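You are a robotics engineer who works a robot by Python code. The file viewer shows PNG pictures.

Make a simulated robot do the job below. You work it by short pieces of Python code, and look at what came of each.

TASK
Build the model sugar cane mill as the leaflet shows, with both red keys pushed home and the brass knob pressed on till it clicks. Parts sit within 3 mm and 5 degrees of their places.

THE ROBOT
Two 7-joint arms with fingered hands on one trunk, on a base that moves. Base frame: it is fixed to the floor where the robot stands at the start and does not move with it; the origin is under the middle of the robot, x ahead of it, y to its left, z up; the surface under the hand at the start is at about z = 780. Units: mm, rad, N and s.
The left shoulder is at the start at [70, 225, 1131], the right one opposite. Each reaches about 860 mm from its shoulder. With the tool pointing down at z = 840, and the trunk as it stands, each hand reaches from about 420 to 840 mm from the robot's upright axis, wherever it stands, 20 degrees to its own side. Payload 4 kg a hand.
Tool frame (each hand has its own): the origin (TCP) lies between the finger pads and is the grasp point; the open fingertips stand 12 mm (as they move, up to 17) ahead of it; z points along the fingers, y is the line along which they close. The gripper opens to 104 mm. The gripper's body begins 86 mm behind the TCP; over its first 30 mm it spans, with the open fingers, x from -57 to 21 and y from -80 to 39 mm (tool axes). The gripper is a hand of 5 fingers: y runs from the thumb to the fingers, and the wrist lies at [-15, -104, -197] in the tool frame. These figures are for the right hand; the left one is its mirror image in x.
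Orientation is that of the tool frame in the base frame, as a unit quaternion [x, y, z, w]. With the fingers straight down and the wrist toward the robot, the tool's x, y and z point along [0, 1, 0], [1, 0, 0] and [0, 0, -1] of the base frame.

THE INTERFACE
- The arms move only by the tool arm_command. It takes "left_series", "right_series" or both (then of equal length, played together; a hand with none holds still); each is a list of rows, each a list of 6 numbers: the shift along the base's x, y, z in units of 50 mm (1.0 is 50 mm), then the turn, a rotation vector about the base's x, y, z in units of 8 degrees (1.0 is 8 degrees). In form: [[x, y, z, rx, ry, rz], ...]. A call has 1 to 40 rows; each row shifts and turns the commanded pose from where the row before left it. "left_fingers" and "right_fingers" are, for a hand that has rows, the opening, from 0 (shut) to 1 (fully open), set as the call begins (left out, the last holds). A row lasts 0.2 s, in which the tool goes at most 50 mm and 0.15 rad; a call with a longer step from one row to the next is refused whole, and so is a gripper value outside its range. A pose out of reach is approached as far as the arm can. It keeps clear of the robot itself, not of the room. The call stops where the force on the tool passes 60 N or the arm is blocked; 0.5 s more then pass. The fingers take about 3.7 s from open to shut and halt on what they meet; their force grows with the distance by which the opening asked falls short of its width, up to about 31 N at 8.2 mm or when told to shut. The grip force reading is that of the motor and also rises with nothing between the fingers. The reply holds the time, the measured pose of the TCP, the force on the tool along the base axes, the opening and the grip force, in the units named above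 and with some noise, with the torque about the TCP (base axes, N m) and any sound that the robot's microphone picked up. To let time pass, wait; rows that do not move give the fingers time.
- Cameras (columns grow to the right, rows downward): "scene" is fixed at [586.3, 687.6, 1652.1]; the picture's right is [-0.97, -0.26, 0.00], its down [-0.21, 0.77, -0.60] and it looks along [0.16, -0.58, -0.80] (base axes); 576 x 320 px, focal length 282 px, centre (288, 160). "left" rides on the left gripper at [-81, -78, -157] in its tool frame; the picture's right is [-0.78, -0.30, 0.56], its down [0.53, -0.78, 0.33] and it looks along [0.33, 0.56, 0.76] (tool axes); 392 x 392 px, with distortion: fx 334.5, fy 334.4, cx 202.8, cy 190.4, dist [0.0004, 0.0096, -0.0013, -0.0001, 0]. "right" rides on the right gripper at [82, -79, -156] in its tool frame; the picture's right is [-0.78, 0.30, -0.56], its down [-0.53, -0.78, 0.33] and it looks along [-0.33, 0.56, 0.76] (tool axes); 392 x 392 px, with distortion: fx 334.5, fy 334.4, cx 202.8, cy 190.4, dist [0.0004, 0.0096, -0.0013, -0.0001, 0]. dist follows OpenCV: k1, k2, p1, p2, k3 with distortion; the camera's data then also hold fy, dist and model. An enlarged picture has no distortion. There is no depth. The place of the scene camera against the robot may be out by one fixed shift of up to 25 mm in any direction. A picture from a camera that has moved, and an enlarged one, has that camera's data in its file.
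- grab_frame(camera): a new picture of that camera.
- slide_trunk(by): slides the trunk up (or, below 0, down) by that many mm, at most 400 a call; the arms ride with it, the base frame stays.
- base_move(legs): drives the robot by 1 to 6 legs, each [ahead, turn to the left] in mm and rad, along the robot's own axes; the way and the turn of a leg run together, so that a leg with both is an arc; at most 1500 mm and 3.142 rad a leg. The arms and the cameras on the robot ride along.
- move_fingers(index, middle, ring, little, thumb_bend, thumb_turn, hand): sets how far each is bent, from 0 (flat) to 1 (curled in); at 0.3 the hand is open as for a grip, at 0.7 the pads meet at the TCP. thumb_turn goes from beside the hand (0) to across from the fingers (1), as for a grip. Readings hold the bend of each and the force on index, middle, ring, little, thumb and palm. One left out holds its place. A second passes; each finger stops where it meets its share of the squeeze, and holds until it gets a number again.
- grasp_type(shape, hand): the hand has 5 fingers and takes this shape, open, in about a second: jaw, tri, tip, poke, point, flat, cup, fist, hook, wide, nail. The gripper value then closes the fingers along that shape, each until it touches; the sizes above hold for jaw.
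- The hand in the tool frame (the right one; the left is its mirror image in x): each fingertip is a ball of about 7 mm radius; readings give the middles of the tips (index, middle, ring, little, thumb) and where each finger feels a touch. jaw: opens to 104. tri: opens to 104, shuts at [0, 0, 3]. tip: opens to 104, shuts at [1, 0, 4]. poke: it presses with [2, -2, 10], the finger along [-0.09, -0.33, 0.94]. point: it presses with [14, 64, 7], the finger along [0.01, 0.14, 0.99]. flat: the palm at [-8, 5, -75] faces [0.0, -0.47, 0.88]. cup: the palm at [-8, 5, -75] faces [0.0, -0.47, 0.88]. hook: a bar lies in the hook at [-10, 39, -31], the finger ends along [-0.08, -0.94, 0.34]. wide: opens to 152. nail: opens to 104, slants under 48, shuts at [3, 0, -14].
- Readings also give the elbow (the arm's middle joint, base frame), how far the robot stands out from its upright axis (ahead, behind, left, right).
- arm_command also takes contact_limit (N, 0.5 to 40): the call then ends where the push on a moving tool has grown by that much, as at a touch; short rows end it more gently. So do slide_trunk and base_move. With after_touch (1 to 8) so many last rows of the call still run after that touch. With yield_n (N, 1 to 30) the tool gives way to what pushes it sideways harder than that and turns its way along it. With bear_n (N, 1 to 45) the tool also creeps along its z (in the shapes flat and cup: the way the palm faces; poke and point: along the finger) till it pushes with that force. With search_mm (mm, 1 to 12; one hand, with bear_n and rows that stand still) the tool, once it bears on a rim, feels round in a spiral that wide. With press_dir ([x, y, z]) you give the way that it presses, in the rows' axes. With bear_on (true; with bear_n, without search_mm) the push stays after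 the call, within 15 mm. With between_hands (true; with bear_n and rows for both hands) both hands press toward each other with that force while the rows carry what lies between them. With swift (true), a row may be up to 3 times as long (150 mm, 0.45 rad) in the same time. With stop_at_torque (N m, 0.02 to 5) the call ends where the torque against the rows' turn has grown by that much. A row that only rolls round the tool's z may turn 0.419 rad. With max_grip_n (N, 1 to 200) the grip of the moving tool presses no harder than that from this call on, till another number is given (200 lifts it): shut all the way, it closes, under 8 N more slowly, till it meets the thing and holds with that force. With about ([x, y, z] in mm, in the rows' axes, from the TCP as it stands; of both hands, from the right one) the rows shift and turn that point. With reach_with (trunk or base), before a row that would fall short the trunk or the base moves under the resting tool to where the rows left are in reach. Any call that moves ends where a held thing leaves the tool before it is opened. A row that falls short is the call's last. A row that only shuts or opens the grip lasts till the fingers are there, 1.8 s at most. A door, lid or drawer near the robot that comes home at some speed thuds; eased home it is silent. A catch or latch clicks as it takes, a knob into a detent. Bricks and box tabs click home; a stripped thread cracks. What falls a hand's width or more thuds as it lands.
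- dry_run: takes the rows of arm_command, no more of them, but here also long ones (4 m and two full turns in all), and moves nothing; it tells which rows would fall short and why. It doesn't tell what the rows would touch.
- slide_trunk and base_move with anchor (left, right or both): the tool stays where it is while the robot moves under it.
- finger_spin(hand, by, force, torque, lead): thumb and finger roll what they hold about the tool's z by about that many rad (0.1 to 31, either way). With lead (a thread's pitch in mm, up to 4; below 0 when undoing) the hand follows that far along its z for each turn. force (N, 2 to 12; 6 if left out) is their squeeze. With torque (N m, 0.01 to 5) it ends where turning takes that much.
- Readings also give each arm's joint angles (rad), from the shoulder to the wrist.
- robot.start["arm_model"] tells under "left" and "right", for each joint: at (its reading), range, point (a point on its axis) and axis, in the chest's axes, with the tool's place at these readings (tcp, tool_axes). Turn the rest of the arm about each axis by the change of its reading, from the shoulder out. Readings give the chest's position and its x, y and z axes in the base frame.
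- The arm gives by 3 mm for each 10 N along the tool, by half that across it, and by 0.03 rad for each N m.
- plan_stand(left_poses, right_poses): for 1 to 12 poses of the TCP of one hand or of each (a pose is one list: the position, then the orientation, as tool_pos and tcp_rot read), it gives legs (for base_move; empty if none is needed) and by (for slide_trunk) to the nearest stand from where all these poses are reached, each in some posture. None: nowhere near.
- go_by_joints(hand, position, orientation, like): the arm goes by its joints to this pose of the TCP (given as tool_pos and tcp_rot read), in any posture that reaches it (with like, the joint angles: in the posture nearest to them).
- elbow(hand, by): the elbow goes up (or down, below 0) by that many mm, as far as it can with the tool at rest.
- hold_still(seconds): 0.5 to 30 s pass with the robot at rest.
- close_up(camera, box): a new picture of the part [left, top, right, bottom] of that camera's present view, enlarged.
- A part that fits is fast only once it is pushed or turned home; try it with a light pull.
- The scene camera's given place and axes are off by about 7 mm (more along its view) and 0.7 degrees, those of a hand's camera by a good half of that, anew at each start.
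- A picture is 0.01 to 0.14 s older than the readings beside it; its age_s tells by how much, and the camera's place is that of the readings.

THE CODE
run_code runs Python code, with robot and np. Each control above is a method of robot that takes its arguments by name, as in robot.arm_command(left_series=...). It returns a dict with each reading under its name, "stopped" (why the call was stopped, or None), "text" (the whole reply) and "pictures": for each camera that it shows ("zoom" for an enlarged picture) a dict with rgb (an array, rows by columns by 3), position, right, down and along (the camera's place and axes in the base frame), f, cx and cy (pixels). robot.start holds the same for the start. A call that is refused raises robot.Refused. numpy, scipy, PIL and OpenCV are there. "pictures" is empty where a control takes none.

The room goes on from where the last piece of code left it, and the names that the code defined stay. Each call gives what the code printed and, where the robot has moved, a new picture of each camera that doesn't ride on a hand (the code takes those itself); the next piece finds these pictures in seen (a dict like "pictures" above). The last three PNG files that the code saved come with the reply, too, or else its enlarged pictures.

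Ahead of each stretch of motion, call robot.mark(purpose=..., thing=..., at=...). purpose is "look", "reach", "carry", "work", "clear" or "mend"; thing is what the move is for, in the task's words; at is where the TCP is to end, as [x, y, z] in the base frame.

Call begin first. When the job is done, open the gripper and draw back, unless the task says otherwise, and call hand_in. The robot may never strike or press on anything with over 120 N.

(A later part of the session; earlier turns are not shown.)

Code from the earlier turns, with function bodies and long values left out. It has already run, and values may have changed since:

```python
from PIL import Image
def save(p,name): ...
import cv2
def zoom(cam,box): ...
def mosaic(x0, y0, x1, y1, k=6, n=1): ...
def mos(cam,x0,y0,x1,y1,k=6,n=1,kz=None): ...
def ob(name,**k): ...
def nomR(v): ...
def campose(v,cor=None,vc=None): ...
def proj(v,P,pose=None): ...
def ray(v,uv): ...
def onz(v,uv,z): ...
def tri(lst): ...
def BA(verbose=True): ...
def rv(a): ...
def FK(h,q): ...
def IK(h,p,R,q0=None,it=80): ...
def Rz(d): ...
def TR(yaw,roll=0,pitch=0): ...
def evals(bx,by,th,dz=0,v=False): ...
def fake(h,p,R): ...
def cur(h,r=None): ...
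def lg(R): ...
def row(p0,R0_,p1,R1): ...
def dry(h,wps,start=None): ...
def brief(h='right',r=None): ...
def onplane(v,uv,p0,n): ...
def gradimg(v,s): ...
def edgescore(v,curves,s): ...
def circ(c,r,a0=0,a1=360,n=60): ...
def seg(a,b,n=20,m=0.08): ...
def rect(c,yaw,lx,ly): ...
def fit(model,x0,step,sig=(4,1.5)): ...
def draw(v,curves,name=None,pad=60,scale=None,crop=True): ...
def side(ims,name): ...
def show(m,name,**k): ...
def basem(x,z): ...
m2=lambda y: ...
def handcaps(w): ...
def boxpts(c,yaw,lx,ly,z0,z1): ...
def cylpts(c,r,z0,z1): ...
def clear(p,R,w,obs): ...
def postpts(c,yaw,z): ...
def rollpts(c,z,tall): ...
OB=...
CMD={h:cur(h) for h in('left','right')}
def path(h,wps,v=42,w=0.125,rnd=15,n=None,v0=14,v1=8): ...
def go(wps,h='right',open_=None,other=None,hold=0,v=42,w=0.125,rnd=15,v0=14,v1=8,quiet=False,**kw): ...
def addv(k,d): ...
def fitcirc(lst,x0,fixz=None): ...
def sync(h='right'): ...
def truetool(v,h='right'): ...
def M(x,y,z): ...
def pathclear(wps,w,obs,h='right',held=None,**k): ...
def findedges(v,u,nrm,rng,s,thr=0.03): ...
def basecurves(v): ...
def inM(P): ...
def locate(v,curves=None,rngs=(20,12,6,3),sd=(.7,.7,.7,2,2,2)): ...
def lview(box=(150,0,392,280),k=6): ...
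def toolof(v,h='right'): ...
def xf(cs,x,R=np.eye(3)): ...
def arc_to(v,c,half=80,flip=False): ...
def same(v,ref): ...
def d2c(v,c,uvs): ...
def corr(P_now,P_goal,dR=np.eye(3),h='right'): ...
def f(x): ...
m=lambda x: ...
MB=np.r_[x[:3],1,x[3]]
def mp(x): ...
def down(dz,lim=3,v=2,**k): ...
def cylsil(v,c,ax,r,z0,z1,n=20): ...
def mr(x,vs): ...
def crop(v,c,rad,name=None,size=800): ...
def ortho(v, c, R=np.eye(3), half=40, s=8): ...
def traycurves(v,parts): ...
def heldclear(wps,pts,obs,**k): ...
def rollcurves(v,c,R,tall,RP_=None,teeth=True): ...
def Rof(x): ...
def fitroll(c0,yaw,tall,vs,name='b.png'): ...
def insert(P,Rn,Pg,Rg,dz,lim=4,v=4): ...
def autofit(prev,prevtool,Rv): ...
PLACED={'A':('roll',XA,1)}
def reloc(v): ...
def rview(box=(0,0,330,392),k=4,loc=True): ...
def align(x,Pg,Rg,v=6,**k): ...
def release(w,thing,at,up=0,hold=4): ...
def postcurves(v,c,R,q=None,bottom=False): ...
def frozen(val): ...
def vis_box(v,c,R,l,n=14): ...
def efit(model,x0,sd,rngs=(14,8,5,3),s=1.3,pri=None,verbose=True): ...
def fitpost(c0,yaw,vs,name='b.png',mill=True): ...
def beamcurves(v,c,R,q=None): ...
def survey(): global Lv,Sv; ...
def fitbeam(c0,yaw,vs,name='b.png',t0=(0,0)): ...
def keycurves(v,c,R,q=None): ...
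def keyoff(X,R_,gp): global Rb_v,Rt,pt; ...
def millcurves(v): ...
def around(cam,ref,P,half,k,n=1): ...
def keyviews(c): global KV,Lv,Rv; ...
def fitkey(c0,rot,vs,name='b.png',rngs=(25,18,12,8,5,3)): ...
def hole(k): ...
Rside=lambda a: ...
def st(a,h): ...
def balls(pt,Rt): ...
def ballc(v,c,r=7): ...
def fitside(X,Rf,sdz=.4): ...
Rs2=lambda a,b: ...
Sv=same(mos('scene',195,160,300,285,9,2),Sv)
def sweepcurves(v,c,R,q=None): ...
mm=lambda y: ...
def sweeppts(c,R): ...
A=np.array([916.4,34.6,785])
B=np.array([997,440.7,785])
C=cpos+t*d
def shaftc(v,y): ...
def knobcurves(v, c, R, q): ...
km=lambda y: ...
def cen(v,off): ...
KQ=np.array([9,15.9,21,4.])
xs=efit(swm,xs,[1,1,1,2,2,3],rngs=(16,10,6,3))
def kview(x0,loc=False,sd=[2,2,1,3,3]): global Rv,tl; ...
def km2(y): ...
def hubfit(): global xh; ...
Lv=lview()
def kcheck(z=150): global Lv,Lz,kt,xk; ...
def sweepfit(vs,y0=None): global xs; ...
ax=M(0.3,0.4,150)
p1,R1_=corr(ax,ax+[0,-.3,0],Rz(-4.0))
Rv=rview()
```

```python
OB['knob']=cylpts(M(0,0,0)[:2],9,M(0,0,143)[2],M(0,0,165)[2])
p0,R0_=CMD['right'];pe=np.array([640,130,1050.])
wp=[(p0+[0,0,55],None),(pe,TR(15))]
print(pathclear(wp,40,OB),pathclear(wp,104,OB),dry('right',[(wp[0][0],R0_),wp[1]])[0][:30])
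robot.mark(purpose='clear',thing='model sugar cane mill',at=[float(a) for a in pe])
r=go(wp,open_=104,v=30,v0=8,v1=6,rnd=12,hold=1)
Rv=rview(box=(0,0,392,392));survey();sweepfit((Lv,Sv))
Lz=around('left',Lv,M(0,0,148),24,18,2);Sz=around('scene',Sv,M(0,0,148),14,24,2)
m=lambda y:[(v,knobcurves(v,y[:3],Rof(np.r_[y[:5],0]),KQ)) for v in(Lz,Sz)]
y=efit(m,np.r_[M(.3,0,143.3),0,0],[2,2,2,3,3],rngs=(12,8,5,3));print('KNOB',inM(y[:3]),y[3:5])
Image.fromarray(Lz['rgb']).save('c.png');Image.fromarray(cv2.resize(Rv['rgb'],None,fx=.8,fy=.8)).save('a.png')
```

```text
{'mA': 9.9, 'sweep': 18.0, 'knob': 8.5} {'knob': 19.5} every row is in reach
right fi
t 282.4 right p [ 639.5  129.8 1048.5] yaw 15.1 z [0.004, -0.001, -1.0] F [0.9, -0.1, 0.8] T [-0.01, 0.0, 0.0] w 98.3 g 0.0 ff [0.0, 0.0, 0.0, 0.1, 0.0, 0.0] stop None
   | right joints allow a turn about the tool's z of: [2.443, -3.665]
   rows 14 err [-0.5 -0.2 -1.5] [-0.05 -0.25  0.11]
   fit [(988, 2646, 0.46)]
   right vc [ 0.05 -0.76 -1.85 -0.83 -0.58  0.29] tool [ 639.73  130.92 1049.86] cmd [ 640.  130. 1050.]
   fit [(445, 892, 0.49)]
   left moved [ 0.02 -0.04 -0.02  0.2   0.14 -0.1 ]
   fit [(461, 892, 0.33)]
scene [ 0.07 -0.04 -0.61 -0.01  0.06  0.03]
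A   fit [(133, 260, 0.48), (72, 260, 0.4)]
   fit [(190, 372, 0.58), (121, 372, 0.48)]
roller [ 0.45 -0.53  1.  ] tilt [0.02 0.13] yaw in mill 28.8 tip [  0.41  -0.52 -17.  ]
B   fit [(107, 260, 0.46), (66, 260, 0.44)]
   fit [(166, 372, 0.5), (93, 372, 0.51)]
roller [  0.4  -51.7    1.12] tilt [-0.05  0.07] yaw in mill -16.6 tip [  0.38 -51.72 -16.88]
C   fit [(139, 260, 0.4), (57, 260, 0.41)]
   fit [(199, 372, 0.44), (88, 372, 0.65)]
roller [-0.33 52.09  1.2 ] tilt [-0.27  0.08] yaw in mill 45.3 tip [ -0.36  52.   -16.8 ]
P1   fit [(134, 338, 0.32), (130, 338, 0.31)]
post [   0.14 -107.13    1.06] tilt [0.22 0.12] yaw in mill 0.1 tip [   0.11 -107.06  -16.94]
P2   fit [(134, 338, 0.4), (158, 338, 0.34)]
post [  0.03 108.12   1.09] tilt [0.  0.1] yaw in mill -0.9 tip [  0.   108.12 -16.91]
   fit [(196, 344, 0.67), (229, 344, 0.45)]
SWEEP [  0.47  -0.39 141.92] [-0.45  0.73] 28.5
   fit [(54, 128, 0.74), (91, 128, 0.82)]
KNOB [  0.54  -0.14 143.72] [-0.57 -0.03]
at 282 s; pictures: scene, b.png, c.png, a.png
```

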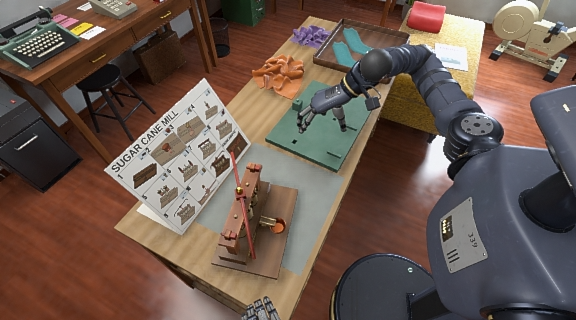

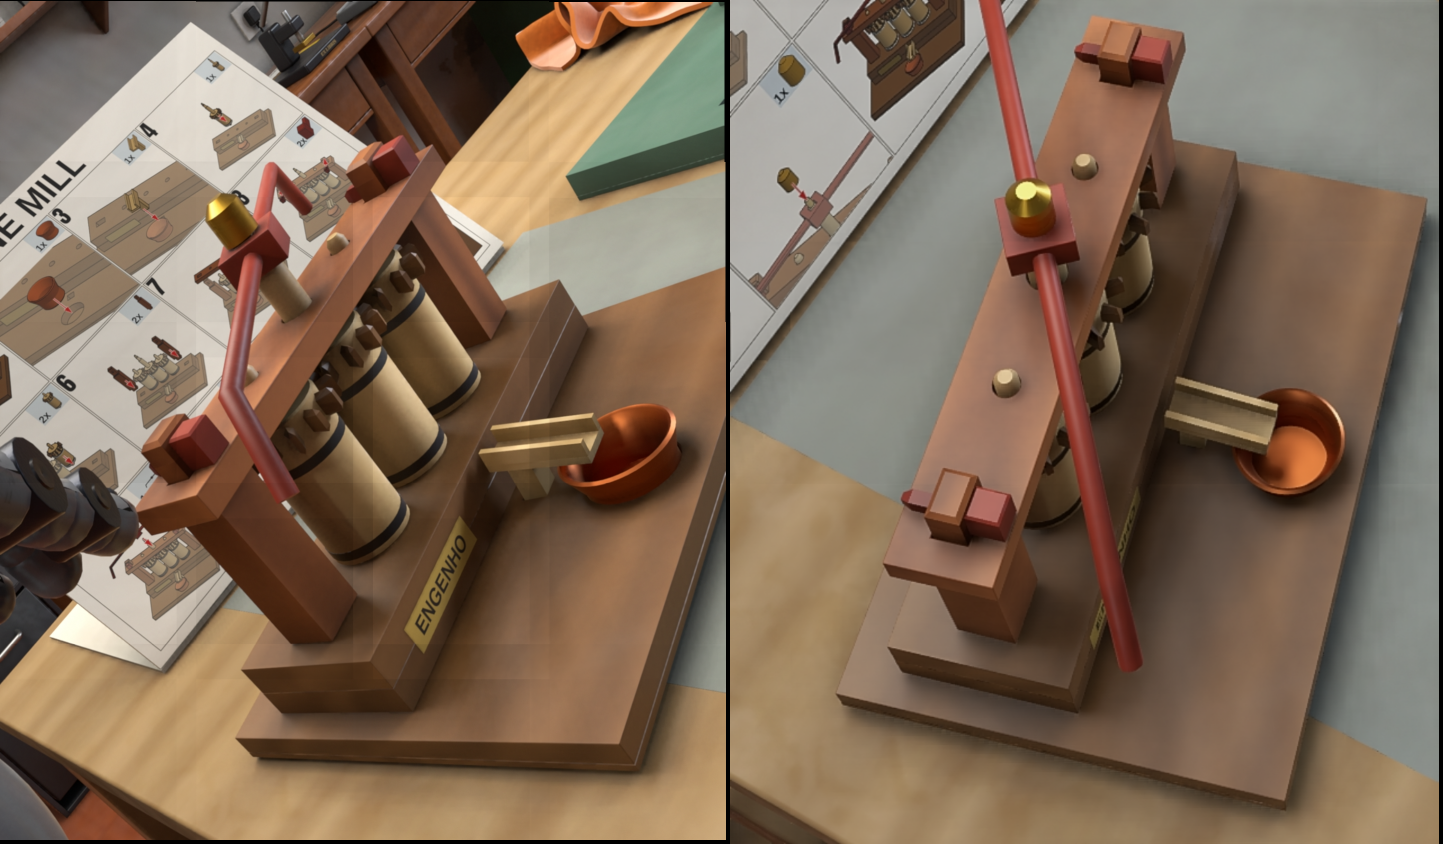

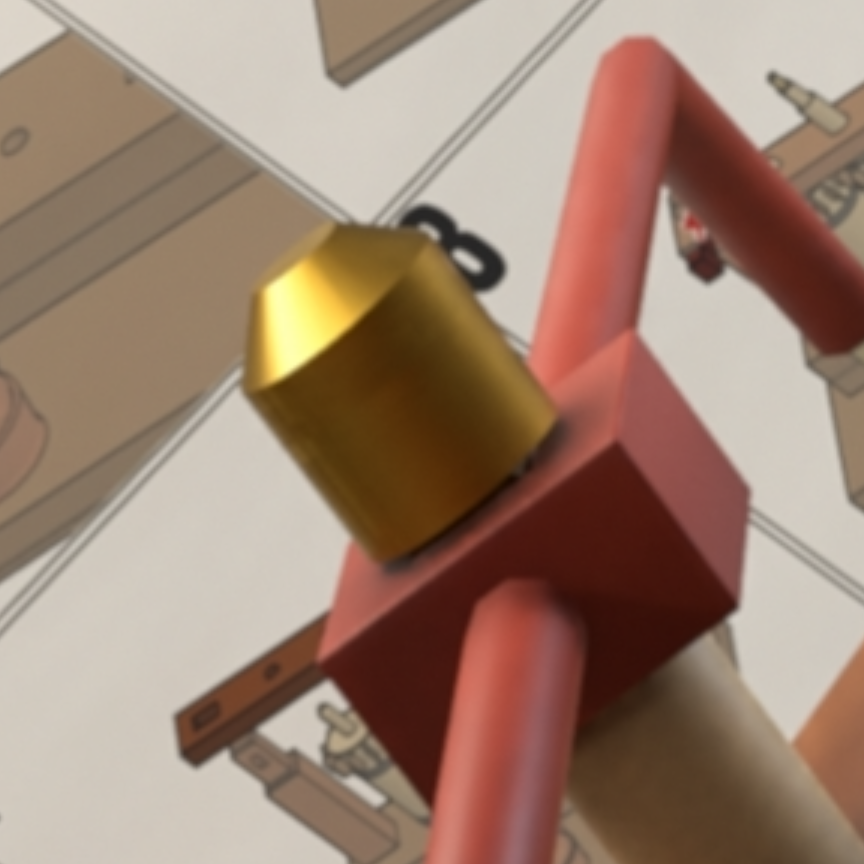

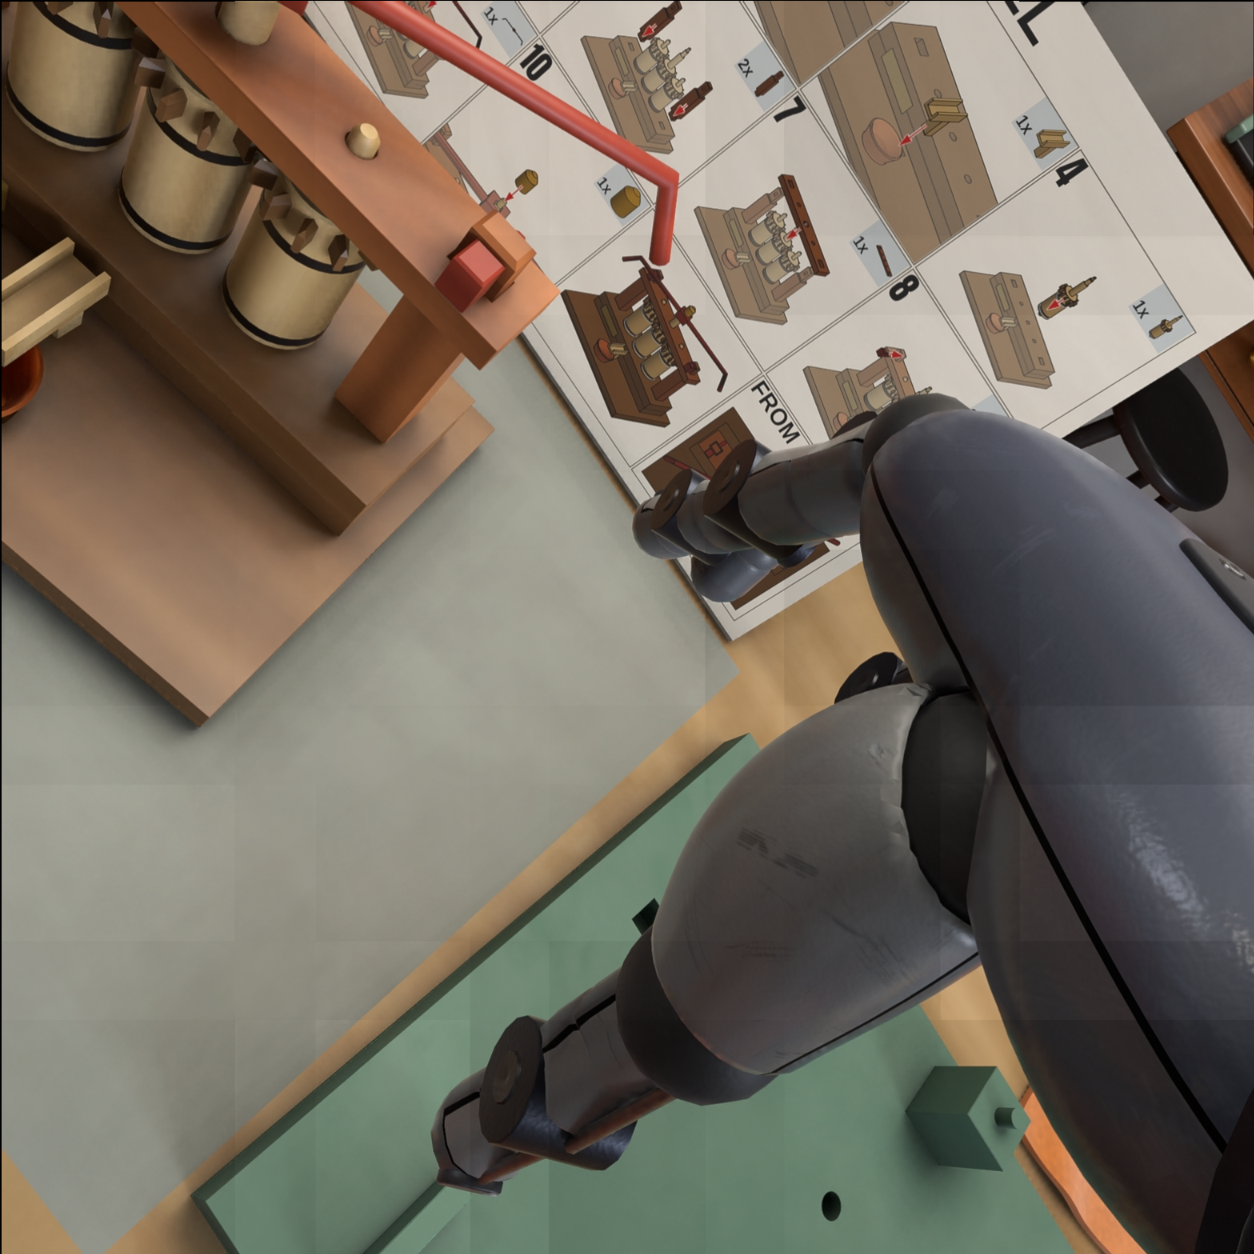

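```python
xb=fitbeam(M(0,0.4,100.4),MB[2],(Lv,Sv),name='t.png')
for ky in(-107.5,108.1):
    Lq=around('left',Lv,M(-5,ky,110),22,18,1);Sq=around('scene',Sv,M(-5,ky,110),13,24,2)
    cands=[n for n,v in globals().items() if isinstance(v,np.ndarray) and v.shape==(6,) and abs(inM(v[:3])[1]-ky)<3 and -16<inM(v[:3])[0]<-12]
    c0=globals()[cands[0]][:3] if cands else M(-14,ky,100.4)
    print(cands,inM(c0));fitkey(c0,[0,0,MB[2]],(Lq,Sq),name='k%d.png'%(ky>0),rngs=(14,8,5,3))
Sl=same(mos('scene',160,110,255,215,10,2),Sv)
U=(A-B);V=(C-A);n=1100
G=np.stack(np.meshgrid(np.linspace(.48,1.02,n),np.linspace(.34,-.02,int(n*.5))),-1)
uv=proj(Sl,(B+G[...,:1]*U+G[...,1:]*V).reshape(-1,3)).reshape(G.shape).astype('float32')
Image.fromarray(cv2.remap(Sl['rgb'],uv[...,0],uv[...,1],cv2.INTER_CUBIC)).save('l.png')
```

```text
fit [(335, 598, 0.5), (370, 598, 0.36)]
beam [  0.3    0.44 100.41] tilt [ 0.08 -0.03] yaw in mill 0.24 mortises [array([   0.75, -107.54,   86.27]), array([ -0.13, 108.46,  86.55])]
['XKA'] [ -13.99 -107.83  100.77]
   fit [(92, 252, 0.85), (108, 252, 0.75)]
key [ -14.01 -107.89  100.78] tilt [-0.42  0.28] yaw in mill -0.2 tip [  22.01 -107.97  104.59]
['XKB'] [-13.7  108.19 100.81]
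   fit [(91, 252, 0.47), (111, 252, 0.76)]
key [-13.75 108.23 100.76] tilt [-0.    0.21] yaw in mill -0.8 tip [ 22.27 107.72 104.62]
at 282 s; pictures: k0.png, k1.png, l.png
```

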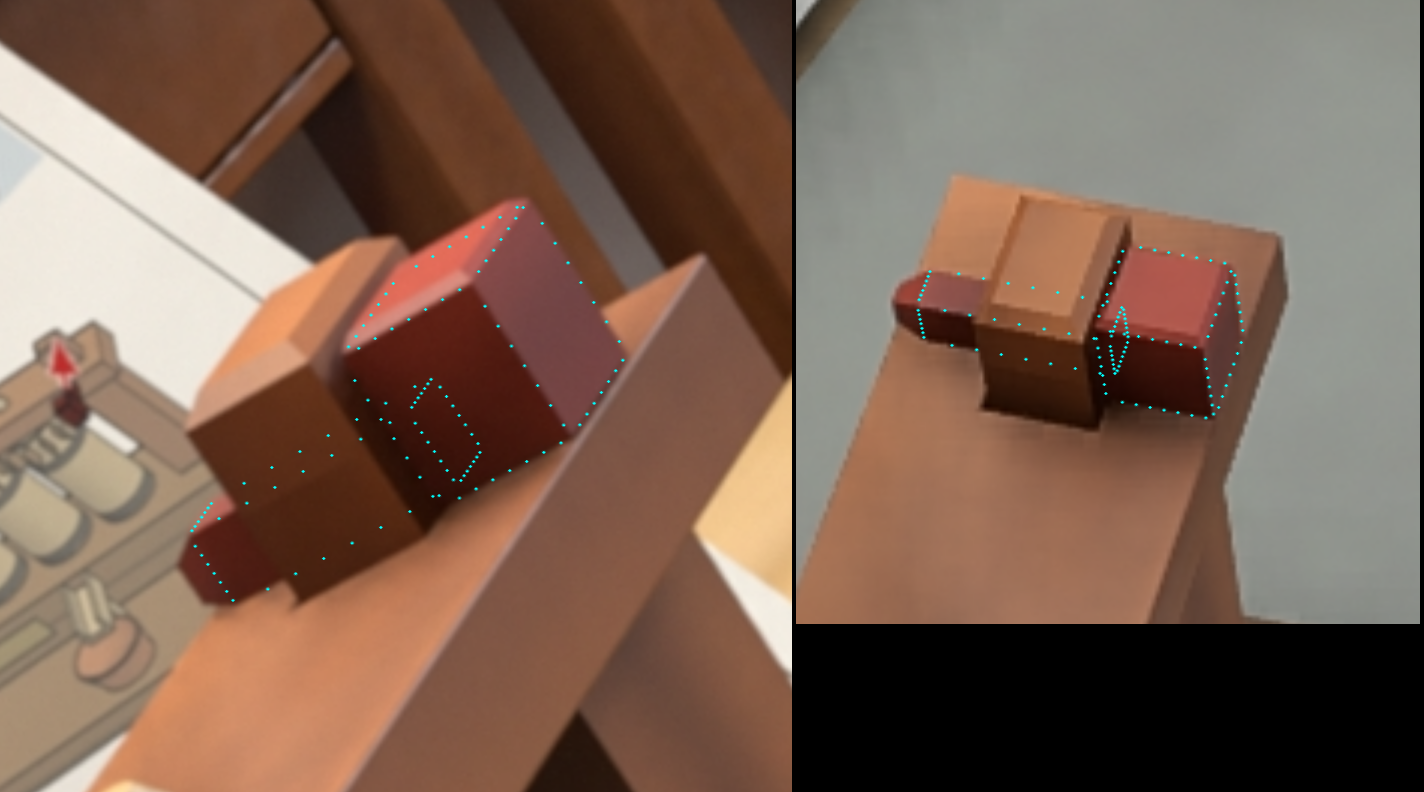

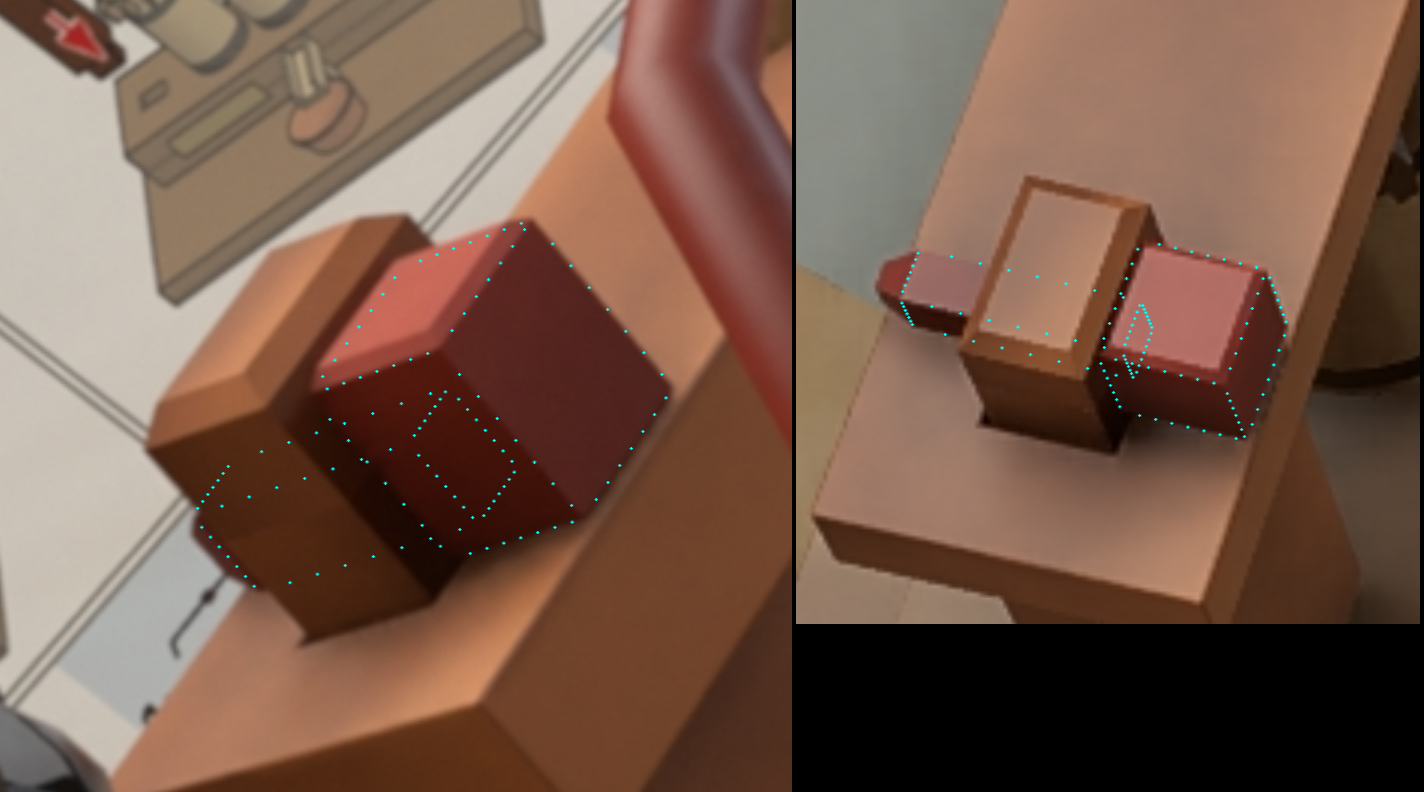

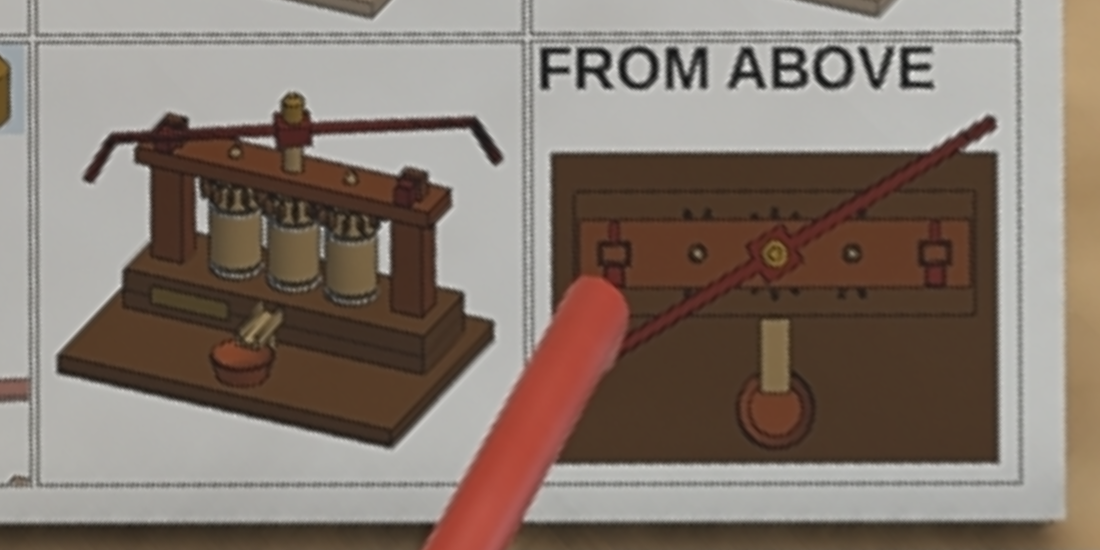

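Request:
hand_in()

```text
Handed in.
```

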